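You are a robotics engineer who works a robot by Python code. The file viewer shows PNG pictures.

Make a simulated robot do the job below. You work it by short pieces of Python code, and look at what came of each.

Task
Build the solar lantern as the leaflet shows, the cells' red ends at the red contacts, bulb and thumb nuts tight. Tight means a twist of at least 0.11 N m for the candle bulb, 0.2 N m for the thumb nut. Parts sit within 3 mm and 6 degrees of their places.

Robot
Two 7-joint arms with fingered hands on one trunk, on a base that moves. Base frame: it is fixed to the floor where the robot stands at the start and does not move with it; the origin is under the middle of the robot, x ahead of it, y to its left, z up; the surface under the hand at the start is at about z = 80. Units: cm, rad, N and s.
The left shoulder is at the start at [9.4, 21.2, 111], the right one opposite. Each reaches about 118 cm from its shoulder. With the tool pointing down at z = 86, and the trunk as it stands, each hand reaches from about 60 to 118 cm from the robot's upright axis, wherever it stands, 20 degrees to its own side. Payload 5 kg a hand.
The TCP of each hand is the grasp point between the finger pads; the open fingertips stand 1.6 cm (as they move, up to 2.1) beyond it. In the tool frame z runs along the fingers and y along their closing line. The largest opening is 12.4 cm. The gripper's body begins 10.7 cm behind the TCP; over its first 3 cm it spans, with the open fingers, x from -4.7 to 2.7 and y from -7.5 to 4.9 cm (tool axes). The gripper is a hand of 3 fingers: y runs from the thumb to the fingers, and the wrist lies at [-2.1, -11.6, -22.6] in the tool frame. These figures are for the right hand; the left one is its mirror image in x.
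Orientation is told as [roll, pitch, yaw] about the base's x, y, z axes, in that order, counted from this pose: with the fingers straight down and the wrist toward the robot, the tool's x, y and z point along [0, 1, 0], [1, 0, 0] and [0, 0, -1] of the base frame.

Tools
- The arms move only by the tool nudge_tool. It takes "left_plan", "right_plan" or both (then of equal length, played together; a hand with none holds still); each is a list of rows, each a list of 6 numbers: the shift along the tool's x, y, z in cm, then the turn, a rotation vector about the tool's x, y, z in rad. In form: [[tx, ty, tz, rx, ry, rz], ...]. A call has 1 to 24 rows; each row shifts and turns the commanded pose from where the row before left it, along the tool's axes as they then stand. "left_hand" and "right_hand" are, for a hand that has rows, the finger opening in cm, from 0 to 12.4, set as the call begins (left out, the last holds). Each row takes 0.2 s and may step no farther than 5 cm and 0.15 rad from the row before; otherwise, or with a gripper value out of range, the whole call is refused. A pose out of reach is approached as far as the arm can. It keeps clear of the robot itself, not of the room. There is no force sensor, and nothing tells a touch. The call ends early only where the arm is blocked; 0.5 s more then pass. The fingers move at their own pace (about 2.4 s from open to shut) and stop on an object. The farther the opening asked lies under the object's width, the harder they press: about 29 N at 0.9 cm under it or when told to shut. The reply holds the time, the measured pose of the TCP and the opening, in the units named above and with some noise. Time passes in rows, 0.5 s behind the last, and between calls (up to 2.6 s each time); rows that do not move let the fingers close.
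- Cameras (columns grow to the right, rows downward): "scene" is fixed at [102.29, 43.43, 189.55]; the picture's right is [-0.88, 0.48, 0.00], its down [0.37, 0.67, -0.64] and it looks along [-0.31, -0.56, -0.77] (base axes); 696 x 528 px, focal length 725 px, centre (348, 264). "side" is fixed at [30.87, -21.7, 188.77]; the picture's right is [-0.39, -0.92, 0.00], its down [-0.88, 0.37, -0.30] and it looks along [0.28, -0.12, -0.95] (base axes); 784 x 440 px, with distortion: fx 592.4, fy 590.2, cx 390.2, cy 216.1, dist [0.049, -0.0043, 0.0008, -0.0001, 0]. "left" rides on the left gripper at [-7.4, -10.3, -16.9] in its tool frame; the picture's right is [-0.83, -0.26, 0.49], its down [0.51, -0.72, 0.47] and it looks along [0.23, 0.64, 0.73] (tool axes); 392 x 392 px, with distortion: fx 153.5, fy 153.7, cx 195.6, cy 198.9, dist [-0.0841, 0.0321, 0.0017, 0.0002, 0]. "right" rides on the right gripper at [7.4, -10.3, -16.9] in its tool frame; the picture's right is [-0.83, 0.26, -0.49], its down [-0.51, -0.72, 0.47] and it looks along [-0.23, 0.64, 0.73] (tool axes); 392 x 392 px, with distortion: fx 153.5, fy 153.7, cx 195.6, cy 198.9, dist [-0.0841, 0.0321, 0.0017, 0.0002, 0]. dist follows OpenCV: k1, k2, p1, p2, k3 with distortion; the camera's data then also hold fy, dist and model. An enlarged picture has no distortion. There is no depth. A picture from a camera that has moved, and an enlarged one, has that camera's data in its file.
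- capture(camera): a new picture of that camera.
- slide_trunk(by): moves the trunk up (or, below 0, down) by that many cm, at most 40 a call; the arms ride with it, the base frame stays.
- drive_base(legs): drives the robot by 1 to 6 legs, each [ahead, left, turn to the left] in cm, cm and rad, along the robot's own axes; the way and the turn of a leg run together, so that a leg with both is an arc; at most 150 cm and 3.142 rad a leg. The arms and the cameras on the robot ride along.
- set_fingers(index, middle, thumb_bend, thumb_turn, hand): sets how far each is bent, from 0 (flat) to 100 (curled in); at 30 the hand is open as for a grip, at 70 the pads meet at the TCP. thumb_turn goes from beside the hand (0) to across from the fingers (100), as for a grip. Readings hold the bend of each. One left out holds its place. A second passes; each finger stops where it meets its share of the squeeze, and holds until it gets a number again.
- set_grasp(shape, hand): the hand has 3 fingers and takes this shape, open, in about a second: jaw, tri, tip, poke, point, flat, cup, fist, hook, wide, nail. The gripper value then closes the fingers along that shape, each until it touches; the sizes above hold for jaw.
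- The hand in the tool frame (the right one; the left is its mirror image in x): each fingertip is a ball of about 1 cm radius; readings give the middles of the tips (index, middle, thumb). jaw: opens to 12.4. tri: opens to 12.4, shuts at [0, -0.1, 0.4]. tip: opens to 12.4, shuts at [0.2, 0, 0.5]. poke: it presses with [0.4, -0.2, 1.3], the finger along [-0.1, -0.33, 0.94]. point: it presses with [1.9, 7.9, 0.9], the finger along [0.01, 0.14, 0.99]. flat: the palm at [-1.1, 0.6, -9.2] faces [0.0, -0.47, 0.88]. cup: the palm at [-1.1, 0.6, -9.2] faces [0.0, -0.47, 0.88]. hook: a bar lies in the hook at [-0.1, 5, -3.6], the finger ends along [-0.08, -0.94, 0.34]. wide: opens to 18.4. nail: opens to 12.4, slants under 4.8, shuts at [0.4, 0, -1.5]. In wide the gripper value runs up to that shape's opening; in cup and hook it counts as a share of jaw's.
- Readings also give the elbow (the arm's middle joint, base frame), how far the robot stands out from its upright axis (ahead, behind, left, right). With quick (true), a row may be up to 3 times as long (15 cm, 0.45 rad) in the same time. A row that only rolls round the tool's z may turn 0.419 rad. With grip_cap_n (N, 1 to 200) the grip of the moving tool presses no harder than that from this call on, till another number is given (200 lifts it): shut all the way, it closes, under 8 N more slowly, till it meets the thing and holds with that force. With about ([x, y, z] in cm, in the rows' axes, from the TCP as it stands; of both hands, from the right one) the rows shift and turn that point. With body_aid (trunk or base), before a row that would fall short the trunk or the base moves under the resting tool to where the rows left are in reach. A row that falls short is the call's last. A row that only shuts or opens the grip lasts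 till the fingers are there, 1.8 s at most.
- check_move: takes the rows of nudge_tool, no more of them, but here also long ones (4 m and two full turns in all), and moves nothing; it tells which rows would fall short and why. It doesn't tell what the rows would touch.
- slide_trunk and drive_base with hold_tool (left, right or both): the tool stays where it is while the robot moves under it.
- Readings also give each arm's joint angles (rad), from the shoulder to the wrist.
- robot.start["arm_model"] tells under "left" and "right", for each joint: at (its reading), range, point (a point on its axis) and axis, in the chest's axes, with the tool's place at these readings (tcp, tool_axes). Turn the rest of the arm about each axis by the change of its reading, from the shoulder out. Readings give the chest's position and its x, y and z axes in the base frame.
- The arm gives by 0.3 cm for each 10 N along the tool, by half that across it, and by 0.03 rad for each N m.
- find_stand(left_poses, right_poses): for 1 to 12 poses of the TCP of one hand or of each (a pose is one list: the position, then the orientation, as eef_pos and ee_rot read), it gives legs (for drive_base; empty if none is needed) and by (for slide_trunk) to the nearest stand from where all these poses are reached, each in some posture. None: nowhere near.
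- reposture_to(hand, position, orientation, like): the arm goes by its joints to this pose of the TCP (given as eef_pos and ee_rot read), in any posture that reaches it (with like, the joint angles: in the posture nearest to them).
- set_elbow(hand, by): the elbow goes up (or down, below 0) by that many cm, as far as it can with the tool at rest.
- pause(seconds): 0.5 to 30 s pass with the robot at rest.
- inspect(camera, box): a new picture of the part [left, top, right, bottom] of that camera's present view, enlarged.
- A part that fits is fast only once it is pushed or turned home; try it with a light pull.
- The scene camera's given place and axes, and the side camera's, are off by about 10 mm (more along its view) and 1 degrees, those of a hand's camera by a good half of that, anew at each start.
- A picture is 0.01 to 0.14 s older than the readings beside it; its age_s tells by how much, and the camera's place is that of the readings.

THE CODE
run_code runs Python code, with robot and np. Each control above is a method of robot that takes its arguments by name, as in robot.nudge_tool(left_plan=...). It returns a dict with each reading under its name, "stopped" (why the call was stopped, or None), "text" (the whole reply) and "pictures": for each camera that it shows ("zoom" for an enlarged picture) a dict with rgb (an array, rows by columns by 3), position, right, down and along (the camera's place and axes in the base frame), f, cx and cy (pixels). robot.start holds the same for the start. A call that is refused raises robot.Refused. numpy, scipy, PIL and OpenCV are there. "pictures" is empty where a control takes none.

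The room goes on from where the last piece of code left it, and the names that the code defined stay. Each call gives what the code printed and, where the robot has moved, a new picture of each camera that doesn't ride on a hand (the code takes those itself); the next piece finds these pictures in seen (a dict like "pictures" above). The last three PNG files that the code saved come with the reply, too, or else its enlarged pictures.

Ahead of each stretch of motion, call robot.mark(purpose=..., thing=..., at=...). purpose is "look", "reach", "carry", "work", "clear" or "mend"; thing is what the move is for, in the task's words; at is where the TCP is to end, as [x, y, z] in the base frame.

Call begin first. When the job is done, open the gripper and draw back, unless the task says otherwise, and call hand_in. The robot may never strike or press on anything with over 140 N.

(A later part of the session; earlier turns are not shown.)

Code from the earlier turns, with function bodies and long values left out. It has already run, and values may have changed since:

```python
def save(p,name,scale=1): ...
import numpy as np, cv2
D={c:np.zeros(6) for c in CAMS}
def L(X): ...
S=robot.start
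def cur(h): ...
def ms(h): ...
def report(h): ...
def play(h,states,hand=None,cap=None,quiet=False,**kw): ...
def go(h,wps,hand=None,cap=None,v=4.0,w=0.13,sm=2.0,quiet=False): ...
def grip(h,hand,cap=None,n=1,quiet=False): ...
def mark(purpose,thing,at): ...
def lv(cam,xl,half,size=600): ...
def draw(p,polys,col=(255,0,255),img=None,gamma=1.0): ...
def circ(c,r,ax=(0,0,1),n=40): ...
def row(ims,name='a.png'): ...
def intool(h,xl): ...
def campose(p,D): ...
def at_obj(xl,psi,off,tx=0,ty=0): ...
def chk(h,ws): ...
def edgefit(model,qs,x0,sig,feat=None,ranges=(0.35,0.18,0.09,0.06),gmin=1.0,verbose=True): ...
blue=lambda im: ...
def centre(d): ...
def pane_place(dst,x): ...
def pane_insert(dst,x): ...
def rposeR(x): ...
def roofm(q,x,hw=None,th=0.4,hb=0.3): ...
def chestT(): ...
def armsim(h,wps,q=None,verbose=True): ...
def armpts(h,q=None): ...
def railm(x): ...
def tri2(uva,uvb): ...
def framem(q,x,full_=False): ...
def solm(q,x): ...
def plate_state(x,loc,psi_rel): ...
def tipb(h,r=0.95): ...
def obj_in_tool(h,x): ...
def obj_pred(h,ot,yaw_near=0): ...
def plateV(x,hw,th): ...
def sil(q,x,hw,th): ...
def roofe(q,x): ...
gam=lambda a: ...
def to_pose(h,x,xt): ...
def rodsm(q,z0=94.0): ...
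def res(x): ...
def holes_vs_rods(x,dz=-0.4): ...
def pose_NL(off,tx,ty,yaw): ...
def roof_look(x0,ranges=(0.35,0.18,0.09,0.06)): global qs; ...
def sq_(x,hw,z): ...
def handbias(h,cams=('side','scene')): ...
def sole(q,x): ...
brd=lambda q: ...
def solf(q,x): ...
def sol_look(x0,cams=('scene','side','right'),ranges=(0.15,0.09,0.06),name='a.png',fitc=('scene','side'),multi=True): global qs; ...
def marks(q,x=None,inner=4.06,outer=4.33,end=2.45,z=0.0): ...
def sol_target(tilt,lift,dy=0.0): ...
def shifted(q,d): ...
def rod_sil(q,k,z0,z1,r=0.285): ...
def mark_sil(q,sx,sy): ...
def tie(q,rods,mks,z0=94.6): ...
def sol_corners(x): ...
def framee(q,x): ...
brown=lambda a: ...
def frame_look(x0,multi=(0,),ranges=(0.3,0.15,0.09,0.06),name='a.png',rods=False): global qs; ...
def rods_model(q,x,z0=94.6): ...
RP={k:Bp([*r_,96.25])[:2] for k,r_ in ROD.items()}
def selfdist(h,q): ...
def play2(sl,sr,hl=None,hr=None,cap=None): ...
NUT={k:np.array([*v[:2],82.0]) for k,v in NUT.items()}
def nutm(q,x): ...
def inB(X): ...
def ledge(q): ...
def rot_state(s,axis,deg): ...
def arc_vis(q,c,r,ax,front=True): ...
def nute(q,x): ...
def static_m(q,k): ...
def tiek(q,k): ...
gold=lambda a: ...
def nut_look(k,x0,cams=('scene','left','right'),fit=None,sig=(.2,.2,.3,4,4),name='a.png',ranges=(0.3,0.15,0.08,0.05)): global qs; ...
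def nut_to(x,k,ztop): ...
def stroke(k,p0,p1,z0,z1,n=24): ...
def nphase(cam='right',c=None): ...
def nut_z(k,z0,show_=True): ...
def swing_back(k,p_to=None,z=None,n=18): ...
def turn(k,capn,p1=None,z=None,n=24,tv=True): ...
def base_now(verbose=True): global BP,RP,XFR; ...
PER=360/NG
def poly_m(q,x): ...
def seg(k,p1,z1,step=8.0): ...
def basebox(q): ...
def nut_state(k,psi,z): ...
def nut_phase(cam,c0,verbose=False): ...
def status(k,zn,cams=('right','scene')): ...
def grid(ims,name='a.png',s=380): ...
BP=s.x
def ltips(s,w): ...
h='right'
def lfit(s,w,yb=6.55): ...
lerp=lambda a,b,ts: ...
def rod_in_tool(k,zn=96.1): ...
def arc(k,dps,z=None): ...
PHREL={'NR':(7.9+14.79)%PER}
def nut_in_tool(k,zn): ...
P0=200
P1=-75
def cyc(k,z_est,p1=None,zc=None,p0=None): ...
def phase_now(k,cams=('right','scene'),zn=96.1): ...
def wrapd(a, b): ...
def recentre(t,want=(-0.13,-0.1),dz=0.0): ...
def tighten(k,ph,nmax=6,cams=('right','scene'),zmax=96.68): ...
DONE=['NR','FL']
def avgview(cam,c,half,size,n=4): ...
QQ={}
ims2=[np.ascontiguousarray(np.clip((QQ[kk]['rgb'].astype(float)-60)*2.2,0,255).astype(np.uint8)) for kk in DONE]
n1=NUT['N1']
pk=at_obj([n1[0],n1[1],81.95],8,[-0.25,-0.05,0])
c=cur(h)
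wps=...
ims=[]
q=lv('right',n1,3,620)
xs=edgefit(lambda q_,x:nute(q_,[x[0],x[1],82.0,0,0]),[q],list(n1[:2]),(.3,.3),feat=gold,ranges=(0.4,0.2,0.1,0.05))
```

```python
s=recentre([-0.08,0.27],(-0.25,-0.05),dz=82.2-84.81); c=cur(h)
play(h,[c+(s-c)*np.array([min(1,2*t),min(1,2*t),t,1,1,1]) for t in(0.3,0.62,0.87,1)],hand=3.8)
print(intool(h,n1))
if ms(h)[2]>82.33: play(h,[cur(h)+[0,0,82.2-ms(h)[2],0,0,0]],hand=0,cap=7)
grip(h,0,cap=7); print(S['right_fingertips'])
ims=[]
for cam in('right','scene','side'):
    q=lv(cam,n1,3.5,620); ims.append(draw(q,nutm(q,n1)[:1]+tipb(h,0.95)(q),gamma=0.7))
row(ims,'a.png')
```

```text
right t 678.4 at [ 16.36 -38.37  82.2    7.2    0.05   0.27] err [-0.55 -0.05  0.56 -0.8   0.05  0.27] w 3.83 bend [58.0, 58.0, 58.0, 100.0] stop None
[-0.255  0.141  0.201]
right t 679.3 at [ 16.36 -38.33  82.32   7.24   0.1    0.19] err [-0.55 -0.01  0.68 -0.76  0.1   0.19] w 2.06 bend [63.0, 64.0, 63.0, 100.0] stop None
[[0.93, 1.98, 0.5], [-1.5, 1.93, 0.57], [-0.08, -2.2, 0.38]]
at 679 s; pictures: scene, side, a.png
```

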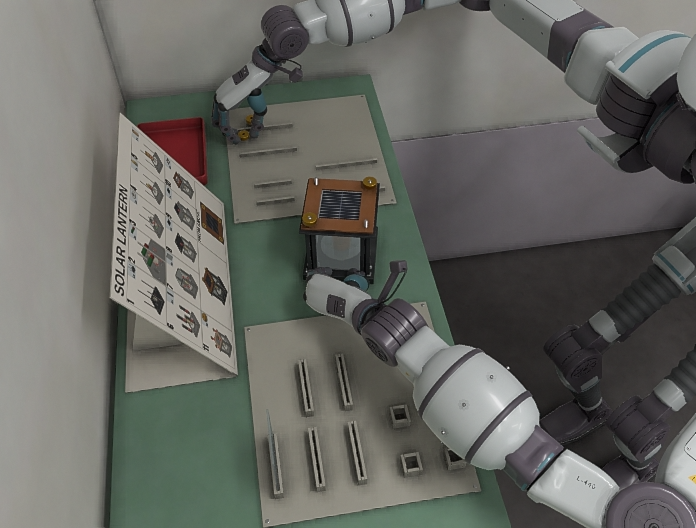

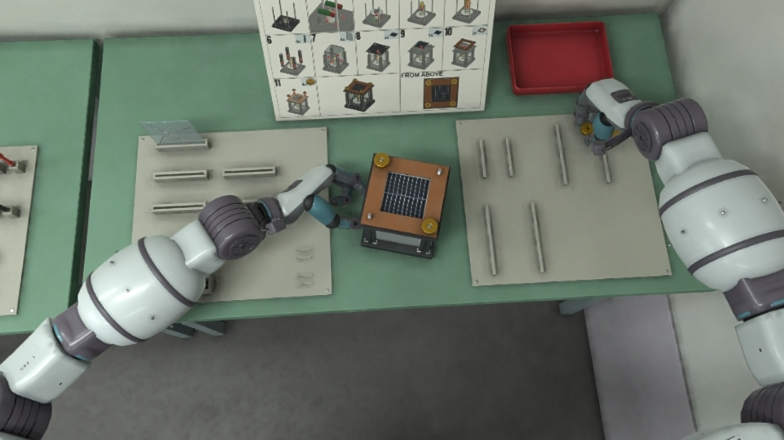

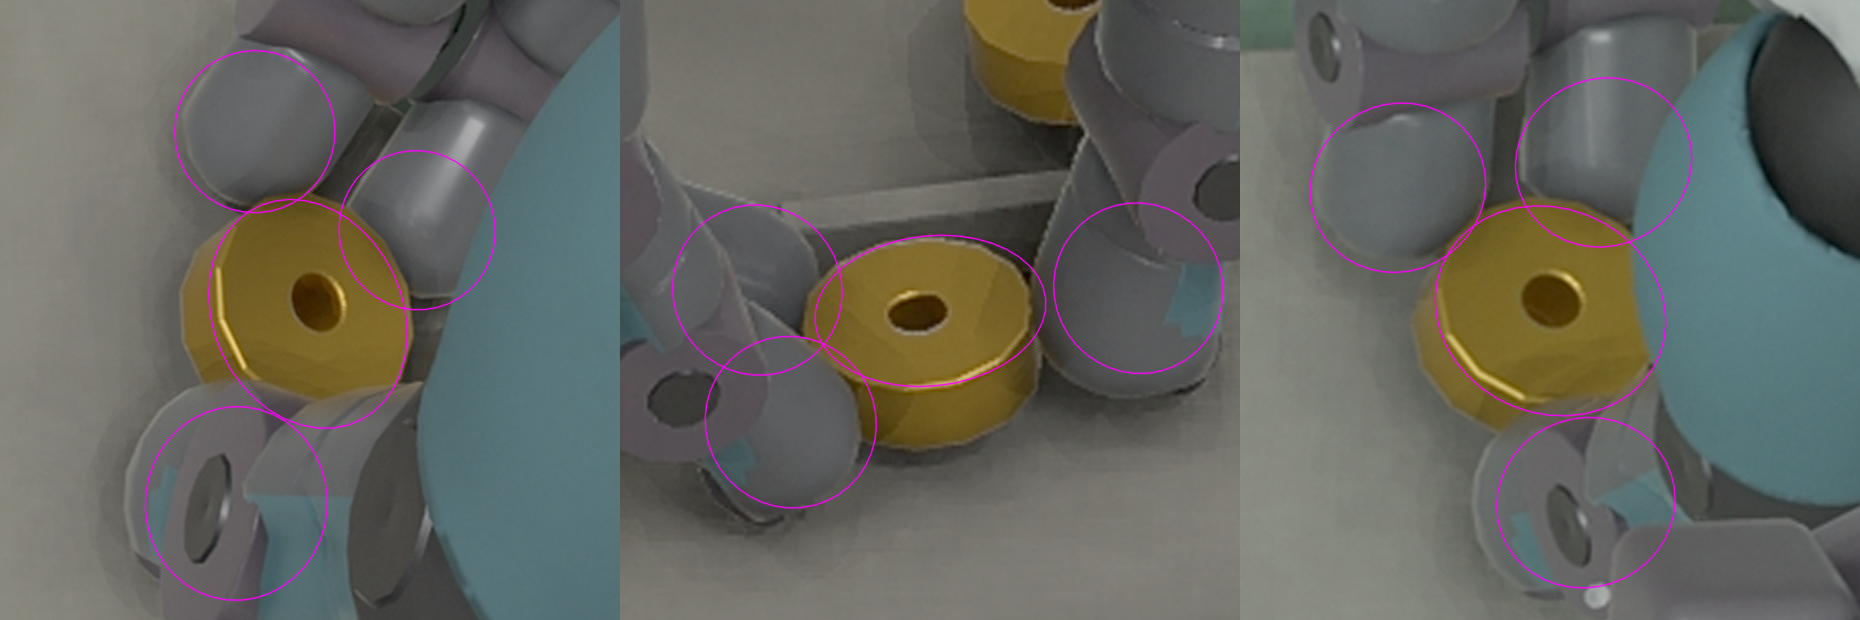

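```python
k='NL'; c=cur(h)
mark('carry','thumb nut',[*RP[k],98.4])
play(h,[c+[0,0.03*i,z,0,0,0] for i,z in enumerate((0.15,0.5,1.1,1.9,2.9,4.0))]); print(S['right_fingertips'])
p=n1+[0,0,ms(h)[2]-82.3]
qs=[lv(cam,p,3.3,620) for cam in('right','scene','side')]
x=edgefit(nute,qs[:2],[*p,0,0],(.2,.2,.3,4,4),feat=gold,ranges=(0.3,0.15,0.08,0.05)); print('in tool',intool(h,x[:3]))
row([draw(q,nute(q,x),gamma=0.7) for q in qs],'a.png')
hv=np.array([*RP[k],98.4,200,0,0])
wps=[np.array([14,-34,94,15,0,0]),np.array([7,-18,101,60,0,0]),np.array([-2,0,101,160,0,0]),hv]
print(chk(h,wps+[hv+[0,0,-2,0,0,0]]+[hv+[0,0,-2,-a,0,0] for a in(70,140,210,280)]+[hv+[0,0,-2,-a,0,0] for a in(210,140,70,-5)]))
r=armsim(h,wps)
```

```text
right t 680.9 at [ 16.44 -38.3   86.15   7.25   0.02   0.13] err [-0.47 -0.13  0.51 -0.75  0.02  0.13] w 1.63 bend [64.0, 65.0, 64.0, 100.0] stop None
[[0.85, 1.68, 0.57], [-1.53, 1.79, 0.38], [-0.02, -1.96, 0.42]]
fit [ 16.76 -38.66  85.91  -3.64  -1.83] inl 63 / 114
in tool [-0.401  0.268  0.238]
every row is in reach
True
[ 14. -34.  94.  15.   0.   0.] True q [ 2.42  1.71 -1.66  1.67  1.51 -1.07  0.06] elbow [-39. -49. 110.] wrist [  3. -39. 117.]
[  7. -18. 101.  60.   0.   0.] True q [ 2.49  1.62 -1.61  1.79  1.93 -1.28 -0.51] elbow [-35. -48. 111.] wrist [  3. -29. 124.]
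[ -2.   0. 101. 160.   0.   0.] True q [ 2.42  1.16 -1.62  1.76  2.35 -1.85 -1.68] elbow [-18. -36. 116.] wrist [ 10.  -2. 124.]
[ -3.9   5.   98.4 200.    0.    0. ] True q [ 2.54  0.97 -1.83  1.83  2.28 -1.98 -2.2 ] elbow [-14. -29. 121.] wrist [  6.  11. 121.]
at 681 s; pictures: scene, side, a.png
```

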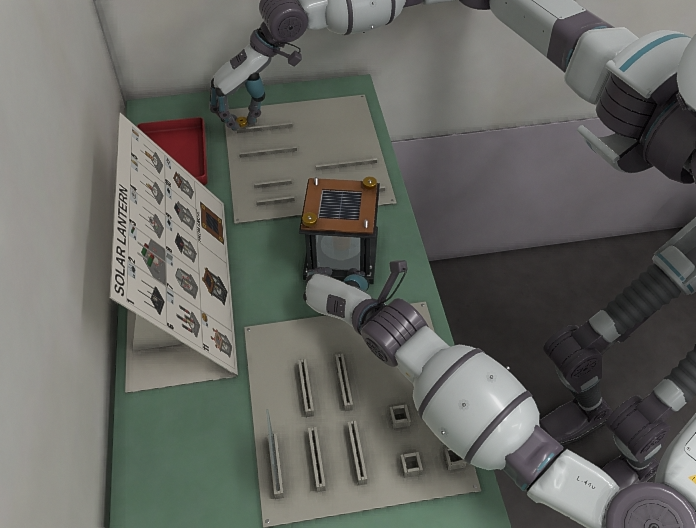

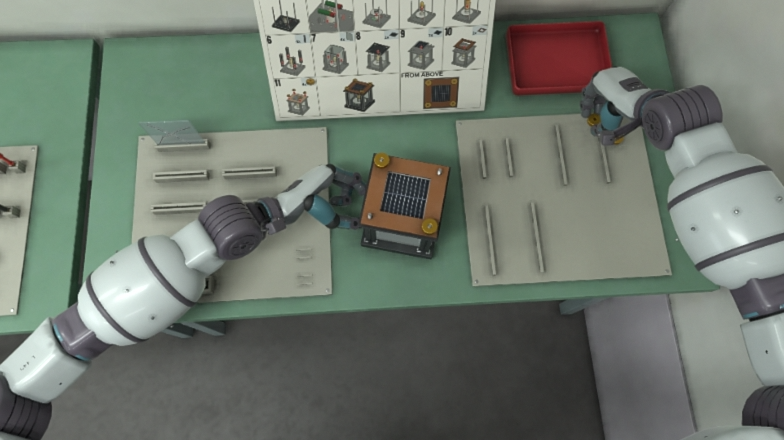

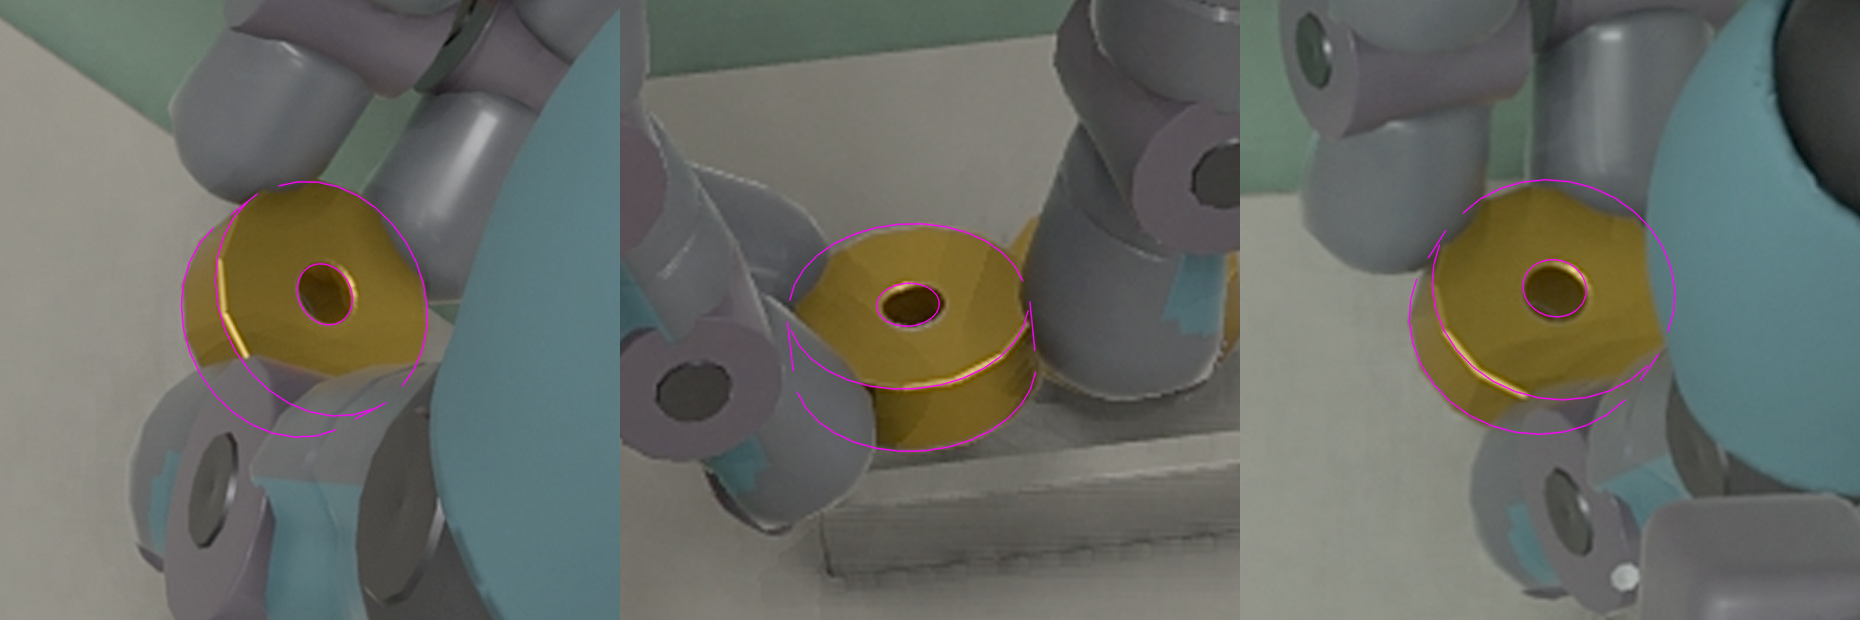

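```python
NTIP=np.array([-0.35,0.12]); ERR=np.array([0.0,0.25])
hv=nut_state(k,200,98.2)
wps=[np.array([14,-34,94,15,0,0]),np.array([7,-18,101,60,0,0]),np.array([-2.5,1,101,165,0,0]),hv+[0,0,0.8,-2,0,0],hv]
go(h,wps,v=3.0,w=0.14); print(S['right_fingertips'])
x=nut_look(k,[*RP[k],98.2,0,0],cams=('scene','left','right'),fit=('scene','right'))
```

```text
right t 687.8 at [ -3.85   4.73  98.72 199.31  -0.13  -0.08] err [ 0.    0.27  0.52 -0.69 -0.13 -0.08] w 1.74 bend [65.0, 66.0, 64.0, 100.0] stop None
[[0.87, 1.75, 0.48], [-1.52, 1.72, 0.4], [-0.02, -1.96, 0.42]]
fit [-3.95  5.12 98.46  1.64 -2.57] inl 74 / 114
hub-rod [0.01 0.17 0.81] in tool [-0.41 -0.03  0.26]
at 688 s; pictures: scene, side, a.png
```

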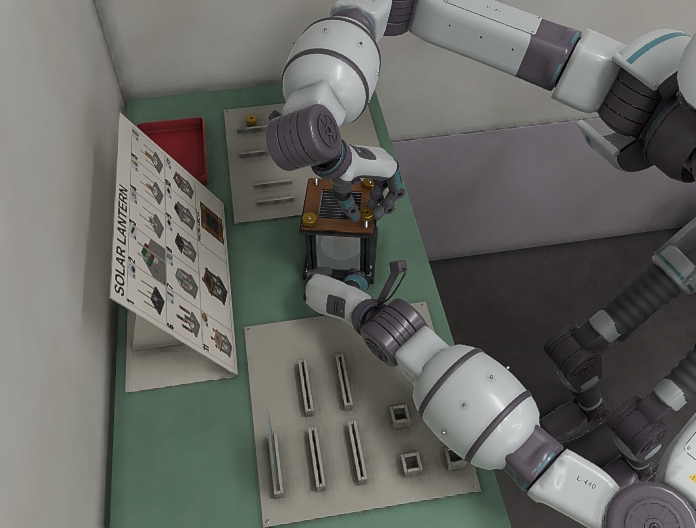

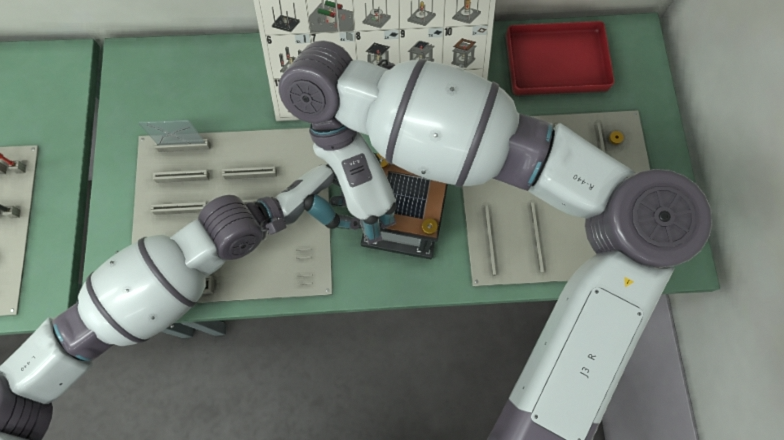

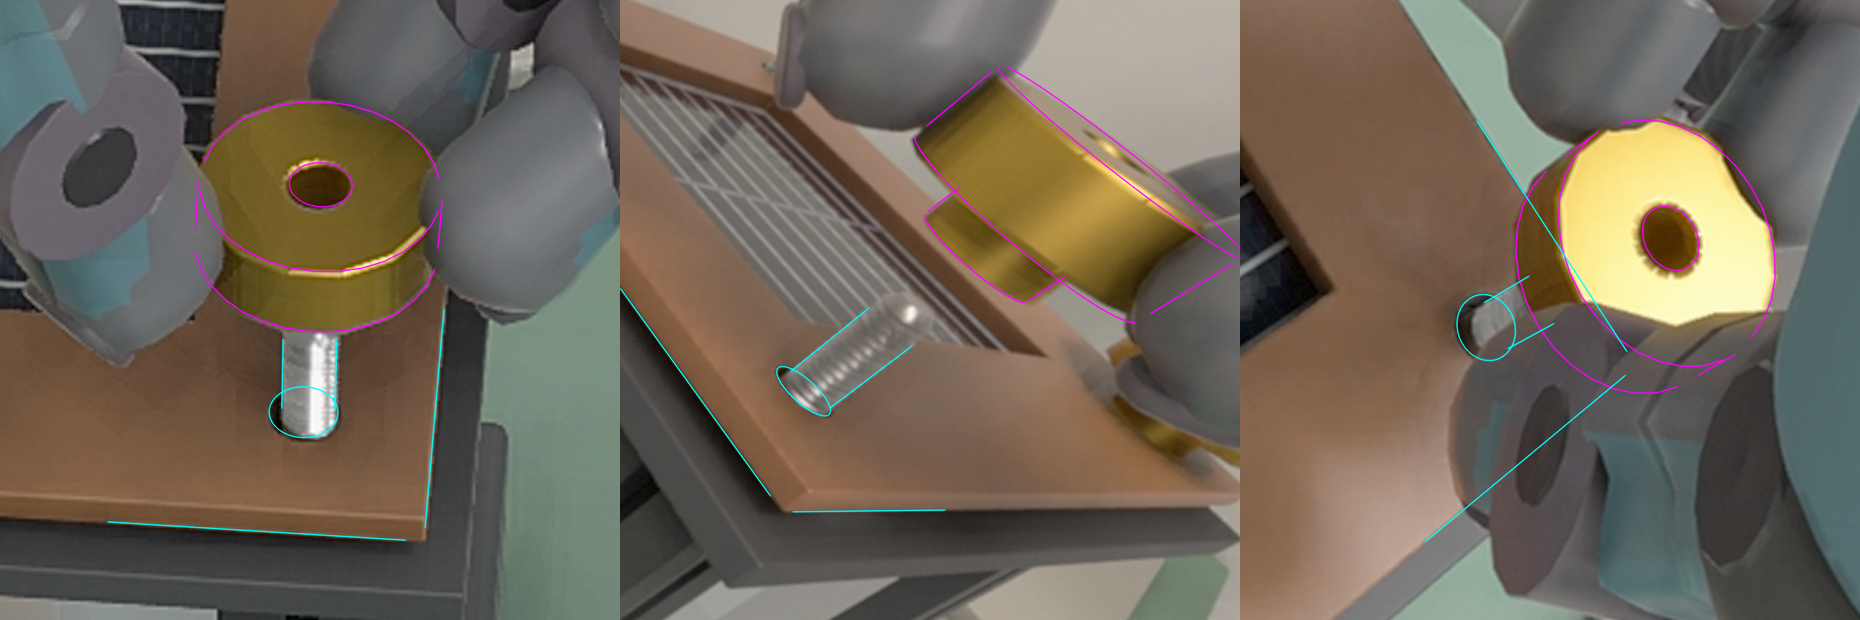

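```python
x=nut_look(k,x,cams=('scene','left','right'),sig=(.2,.2,.3,6,6),ranges=(0.12,0.08,0.05,0.04))
s=nut_to(x,k,97.8); c=cur(h); print(c,s)
play(h,[c+(s-c)*t for t in(0.4,0.8,1)])
x=nut_look(k,[*RP[k],97.8,0,0],cams=('scene','left','right'),fit=('scene','left'),sig=(.2,.2,.3,5,5),ranges=(0.2,0.12,0.08,0.05,0.04))
```

```text
fit [-3.93  5.13 98.46  0.96  0.1 ] inl 130 / 177
hub-rod [-0.04  0.16  0.81] in tool [-0.41 -0.05  0.26]
[ -3.85    4.454  98.2   200.      0.      0.   ] [ -3.809   4.31   97.556 200.     -0.956  -0.101]
right t 688.8 at [ -3.73   4.52  98.07 199.27  -0.88   0.06] err [ 0.08  0.21  0.51 -0.73  0.08  0.16] w 1.74 bend [65.0, 66.0, 64.0, 100.0] stop None
fit [-3.91  4.96 97.87  0.07  0.32] inl 91 / 120
hub-rod [-0.03 -0.04  0.22] in tool [-0.47  0.03  0.19]
at 689 s; pictures: scene, side, a.png
```

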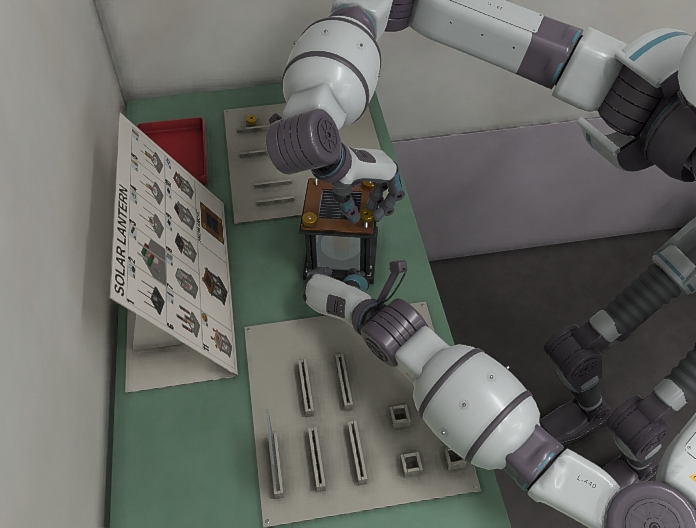

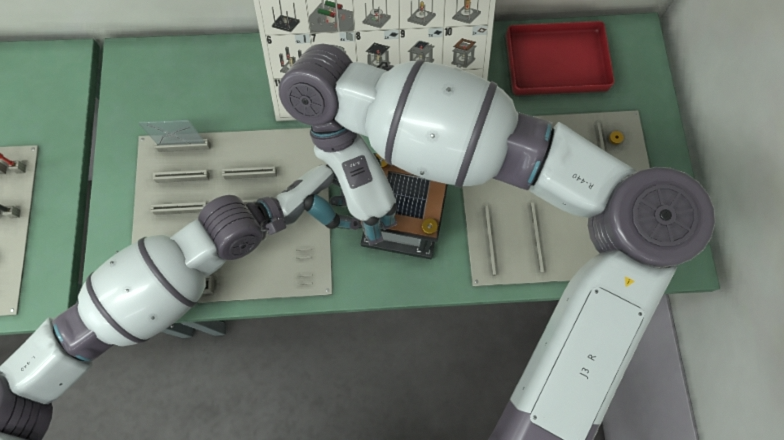

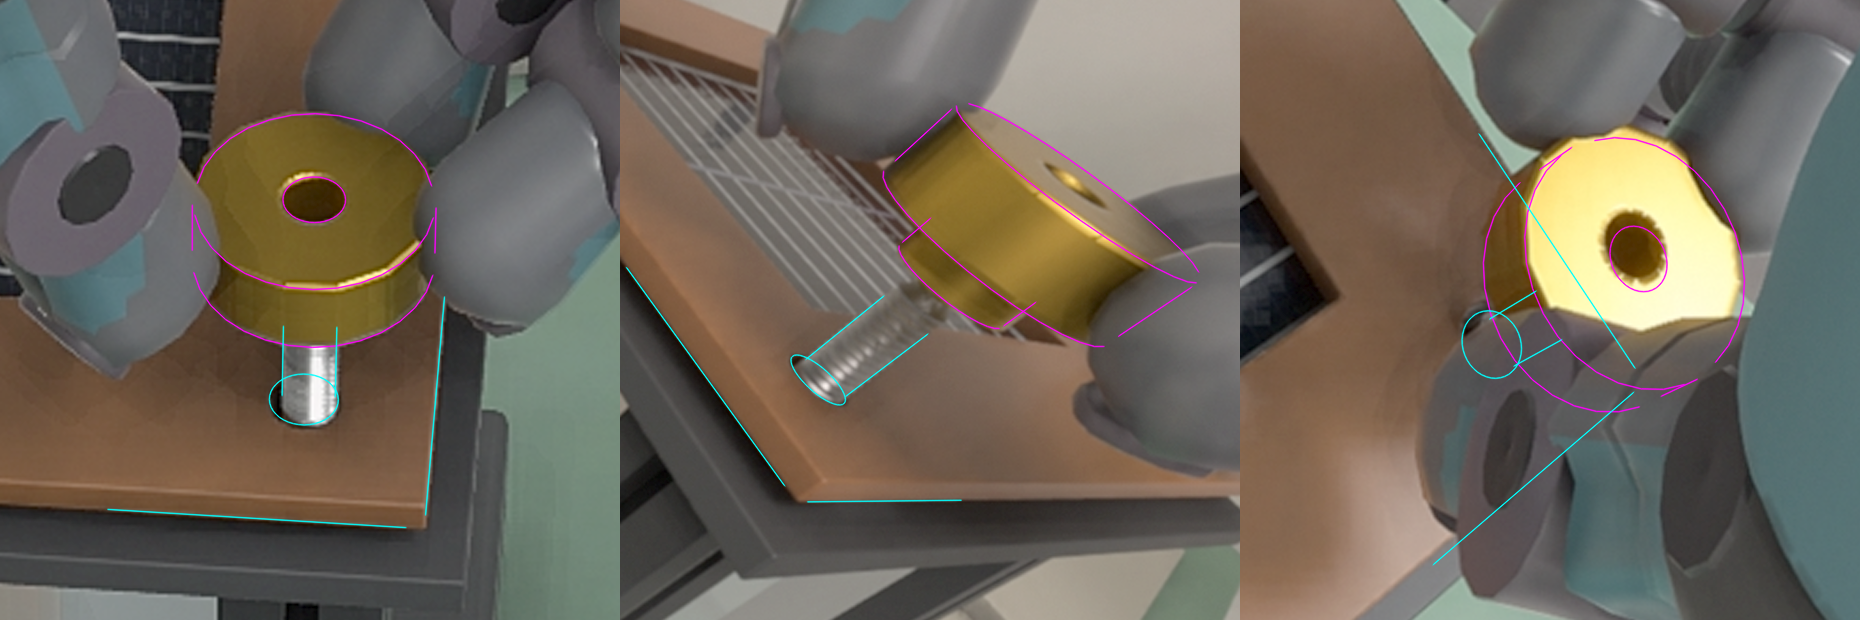

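```python
s=nut_to(x,k,96.47); c=cur(h); print(s)
mid=c+(s-c)*0.6; mid[2]=c[2]-0.2
play(h,[mid]+[mid+(s-mid)*t for t in(0.2,0.42,0.64,0.85,1)]); print(S['right_fingertips'])
x=nut_look(k,[*RP[k],96.55,0,0],cams=('scene','left','right'),fit=('scene','left'),sig=(.2,.2,.3,5,5),ranges=(0.2,0.12,0.08,0.05,0.04))
t,im=nut_in_tool(k,96.53)
```

```text
[ -3.785   4.347  96.16  199.997  -1.021  -0.419]
right t 690.4 at [ -3.84   4.59  96.72 199.3   -1.02  -0.55] err [-0.05  0.24  0.56 -0.69 -0.   -0.13] w 1.73 bend [65.0, 66.0, 64.0, 100.0] stop None
[[0.87, 1.72, 0.59], [-1.52, 1.67, 0.47], [0.07, -2.06, 0.44]]
fit [-3.92  5.03 96.58  1.19  0.33] inl 95 / 120
hub-rod [-0.03  0.07 -1.07] in tool [-0.45 -0.07  0.14]
nut seen-RP [-0.23 -0.1 ] in tool [-0.38  0.17  0.19] inl 35
at 690 s; pictures: scene, side, a.png
```

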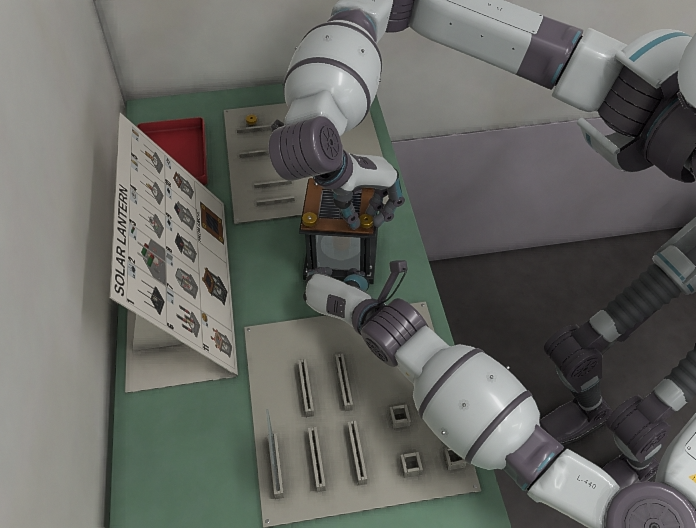

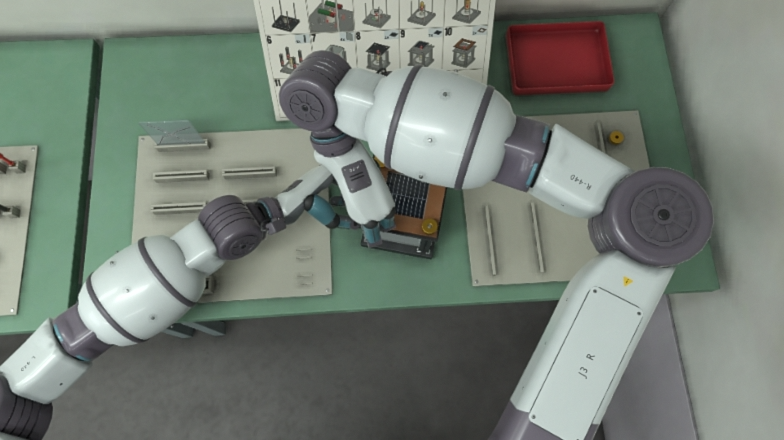

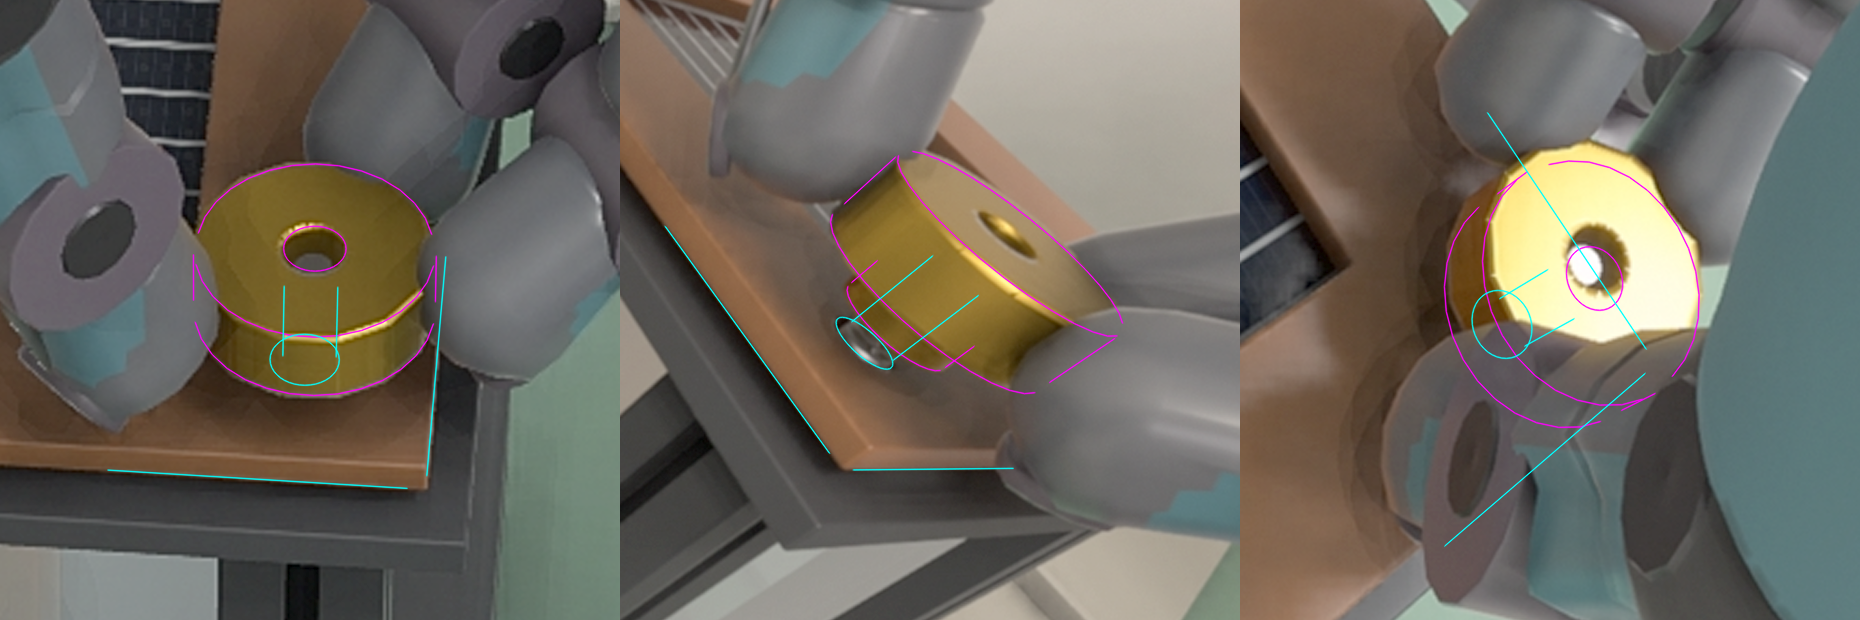

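```python
mark('work','thumb nut',nut_state(k,-75,96.5)[:3])
FREE=['FR']; NTIP=np.array([-0.38,0.12]); ERR=np.array([-0.02,0.27])
print(cur(h),nut_state(k,200,96.1))
ph0,_=phase_now(k,zn=96.53)
seg(k,-75,95.98,step=8.0); report('left')
ph1,im1=phase_now(k,zn=96.46)
t,im=nut_in_tool(k,96.46); z,i3=nut_z(k,96.46)
base_now()
row([im,i3],'a.png')
```

```text
[ -3.785   4.347  96.16  199.997  -1.021  -0.419] [ -3.82    4.406  96.1   200.      0.      0.   ]
psi 199.3 ph 14.0 [(14.5, 0.09), (12.9, 0.06)] err [-0.05  0.24  0.56 -0.69] [[0.87, 1.72, 0.59], [-1.52, 1.67, 0.47], [0.07, -2.06, 0.44]]
left t 698.6 at [  1.27   5.99  83.35 -13.94 -53.28  14.77] err [-0.08  0.08  0.85 -0.7  -0.36 -0.08] w 3.33 bend [61.0, 94.0, 59.0, 100.0] stop None
psi -75.9 ph 20.0 [(20.0, 0.16), (20.4, 0.08)] err [-0.01  0.4   0.51 -0.9 ] [[0.84, 1.58, 0.47], [-1.58, 1.79, 0.5], [0.05, -1.92, 0.41]]
nut seen-RP [-0.07  0.03] in tool [-0.42  0.12  0.03] inl 40
nut top z 96.376 dx 0.00 inl 26
BP [ -0.21  -1.02 -13.89] 95 frame [ -0.15  -1.05 -13.87]
at 699 s; pictures: scene, side, a.png
```

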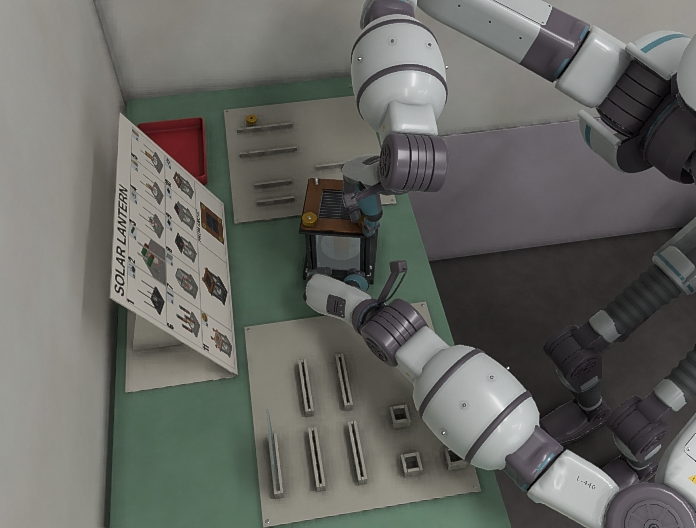

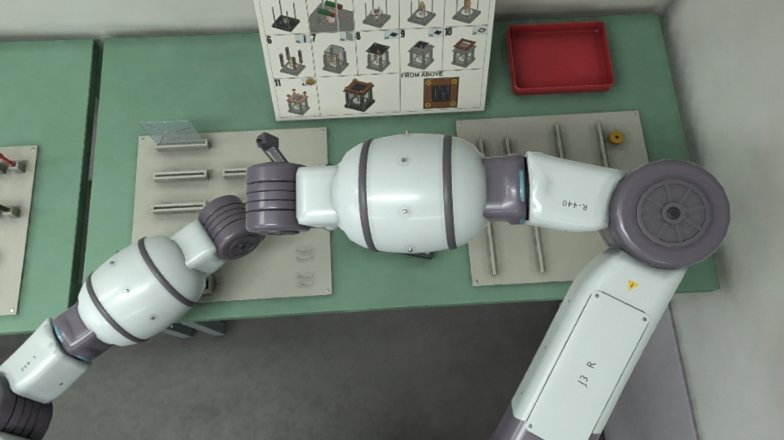

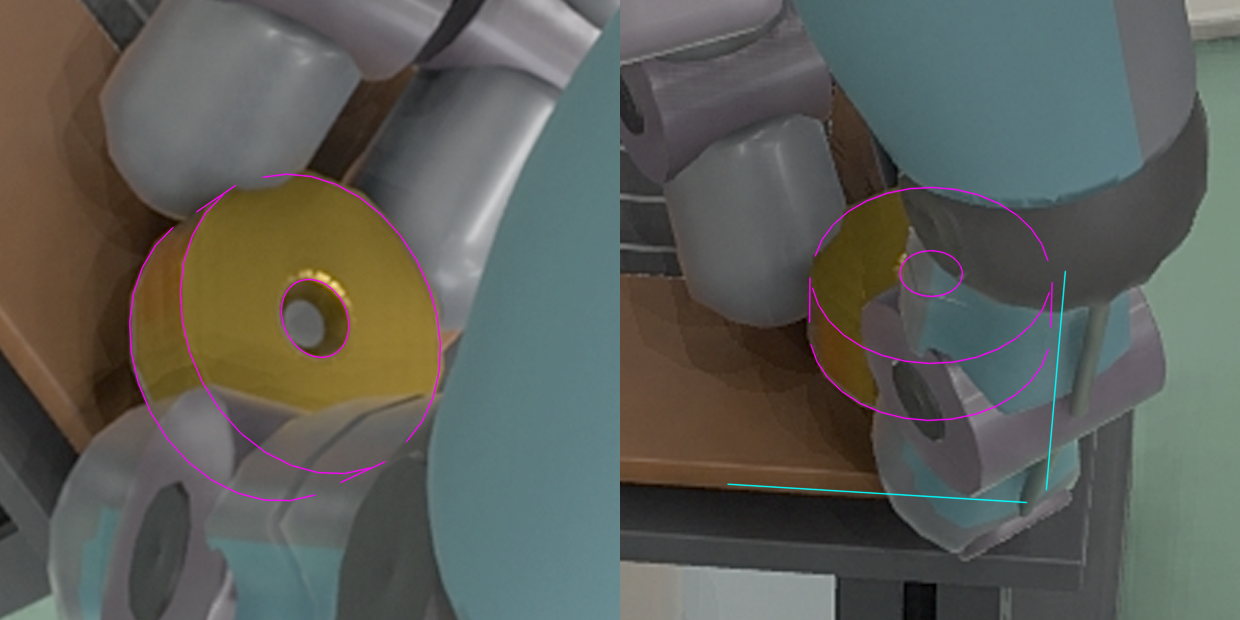

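```python
NTIP=np.array([-0.2,-0.05]); ERR=np.array([-0.02,0.28])
def cyc(k,z_est,p1=None,zc=95.98,p0=None):
    p1=P1 if p1 is None else p1; p0=P0 if p0 is None else p0
    swing_back(k,p0,zc); base_now()
    z,i0=nut_z(k,z_est); pa,_=phase_now(k,zn=z); psa=ms(h)[3]
    grip(h,0,cap=7,quiet=True)
    seg(k,p1,zc,step=8.0)
    pb,_=phase_now(k,zn=z-0.07); t,im=nut_in_tool(k,z-0.07)
    print('  lag %.1f'%(((pb-pa)-(ms(h)[3]-psa)+PER/2)%PER-PER/2))
    return z,[i0,im]
z1,a=cyc(k,96.45)
assert abs(BP[2]+13.6)<1.5
z2,b=cyc(k,z1-0.076)
row([a[0],b[0],b[1]],'a.png')
```

```text
right t 704.1 at [ -4.08   4.93  96.5  199.41   0.12  -0.04] err [-0.07  0.38  0.52 -0.59  0.12 -0.04] w 3.97 bend [58.0, 58.0, 57.0, 100.0] stop None
BP [ -0.21  -1.01 -13.9 ] 154 frame [ -0.17  -1.06 -13.8 ]
nut top z 96.417 dx -0.03 inl 55
psi 199.4 ph 19.8 [(20.0, 0.07), (19.7, 0.1)] err [-0.07  0.38  0.52 -0.59] [[0.89, 2.86, 0.55], [-1.57, 2.84, 0.47], [-0.03, -3.0, 0.28]]
psi -75.7 ph 13.8 [(14.0, 0.18), (11.6, 0.05)] err [-0.02  0.41  0.57 -0.69] [[0.86, 1.55, 0.53], [-1.63, 1.37, 0.49], [0.13, -2.0, 0.43]]
nut seen-RP [-0.2  -0.16] in tool [-0.41  0.09  0.21] inl 40
  lag 12.0
right t 719.8 at [ -4.01   5.03  96.39 199.34   0.2    0.14] err [-0.    0.47  0.41 -0.66  0.2   0.14] w 3.67 bend [57.0, 58.0, 58.0, 100.0] stop None
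BP [ -0.21  -1.01 -13.93] 151 frame [ -0.17  -1.06 -13.85]
nut top z 96.352 dx -0.03 inl 57
psi 199.3 ph 14.0 [(14.1, 0.13), (13.7, 0.1)] err [-0.    0.47  0.41 -0.66] [[0.89, 2.86, 0.48], [-1.58, 2.87, 0.57], [-0.02, -3.03, 0.42]]
psi -75.9 ph 1.5 [(1.8, 0.09), (1.4, 0.17)] err [ 0.04  0.1   0.56 -0.92] [[1.09, 1.33, 0.65], [-1.7, 1.21, 0.63], [-0.05, -2.57, 0.51]]
nut seen-RP [-0.18 -0.23] in tool [-0.39 -0.15  0.25] inl 40
  lag 5.7
at 729 s; pictures: scene, side, a.png
```

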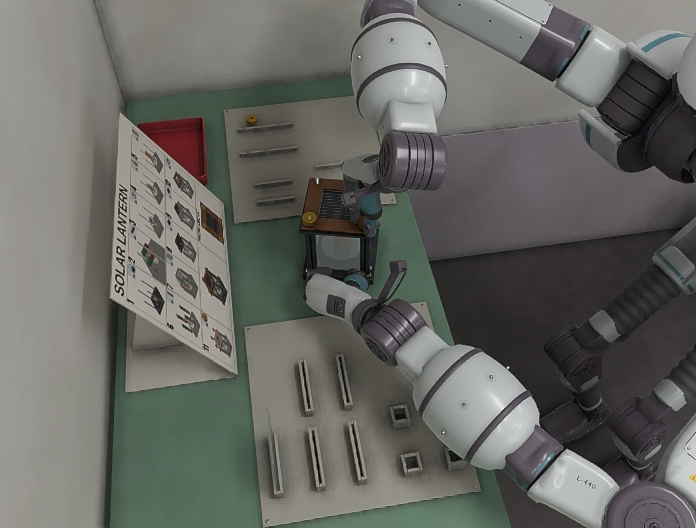

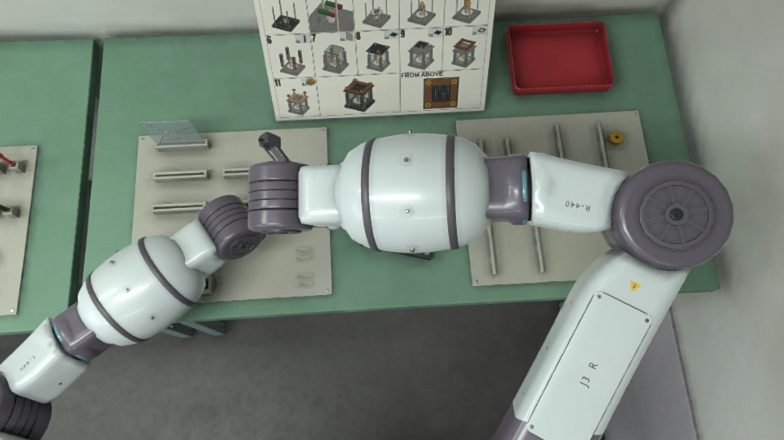

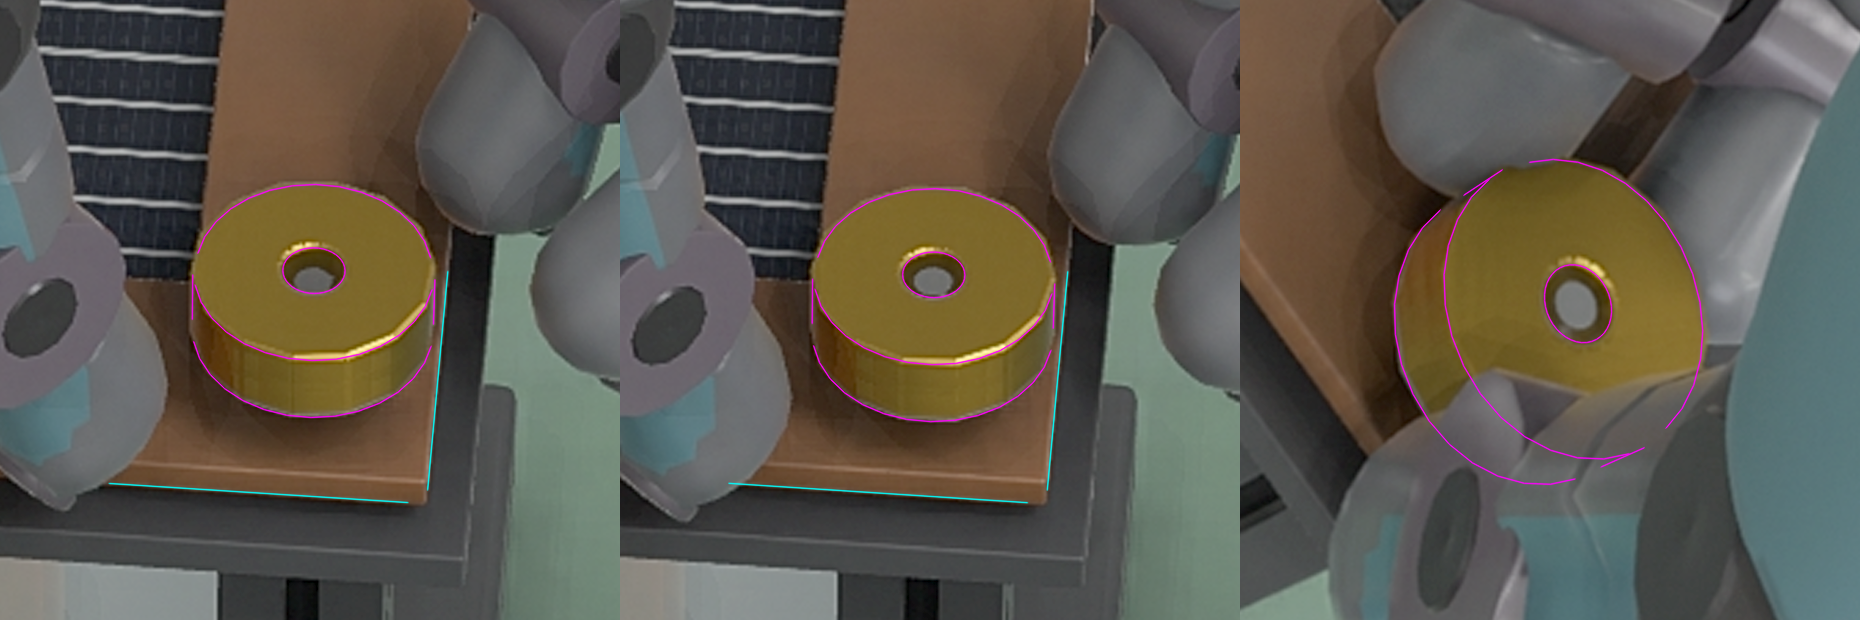

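```python
NTIP=np.array([-0.12,-0.05]); ERR=np.array([-0.02,0.33])
z3,a=cyc(k,z2-0.073,zc=95.95)
assert abs(BP[2]+13.6)<1.5
z4,b=cyc(k,z3-0.073,zc=95.92)
row([a[0],b[0],b[1]],'a.png')
```

```text
right t 734.8 at [ -4.05   5.04  96.45 199.3   -0.01  -0.09] err [-0.02  0.45  0.5  -0.7  -0.01 -0.09] w 3.79 bend [58.0, 58.0, 58.0, 100.0] stop None
BP [ -0.26  -0.99 -14.76] 152 frame [ -0.24  -1.07 -14.67]
nut top z 96.272 dx -0.03 inl 56
psi 199.3 ph 1.2 [(2.3, 0.1), (0.8, 0.15)] err [-0.02  0.45  0.5  -0.7 ] [[0.86, 2.74, 0.46], [-1.45, 2.97, 0.45], [-0.03, -2.95, 0.43]]
psi -76.2 ph 16.1 [(16.9, 0.14), (13.9, 0.08)] err [ 0.05  0.28  0.4  -1.17] [[0.93, 1.15, 0.42], [-1.5, 1.28, 0.43], [0.09, -1.99, 0.26]]
nut seen-RP [-0.08 -0.19] in tool [-0.26 -0.04  0.14] inl 33
  lag 7.5
right t 750.2 at [ -4.03   4.84  96.42 199.24  -0.23   0.02] err [-0.03  0.19  0.5  -0.76 -0.23  0.02] w 3.84 bend [58.0, 58.0, 58.0, 100.0] stop None
BP [ -0.27  -0.98 -15.03] 152 frame [ -0.24  -1.06 -14.96]
nut top z 96.195 dx -0.03 inl 55
psi 199.2 ph 16.5 [(16.0, 0.08), (17.0, 0.08)] err [-0.03  0.19  0.5  -0.76] [[0.73, 2.82, 0.52], [-1.48, 2.86, 0.56], [-0.04, -3.02, 0.41]]
psi -75.9 ph 0.3 [(0.8, 0.08), (0.1, 0.15)] err [-0.05  0.46  0.5  -0.87] [[1.0, 1.2, 0.46], [-1.45, 0.84, 0.47], [-0.01, -1.96, 0.44]]
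nut seen-RP [-0.06  0.06] in tool [-0.12 -0.08  0.3 ] inl 25
  lag 1.8
at 760 s; pictures: scene, side, a.png
```

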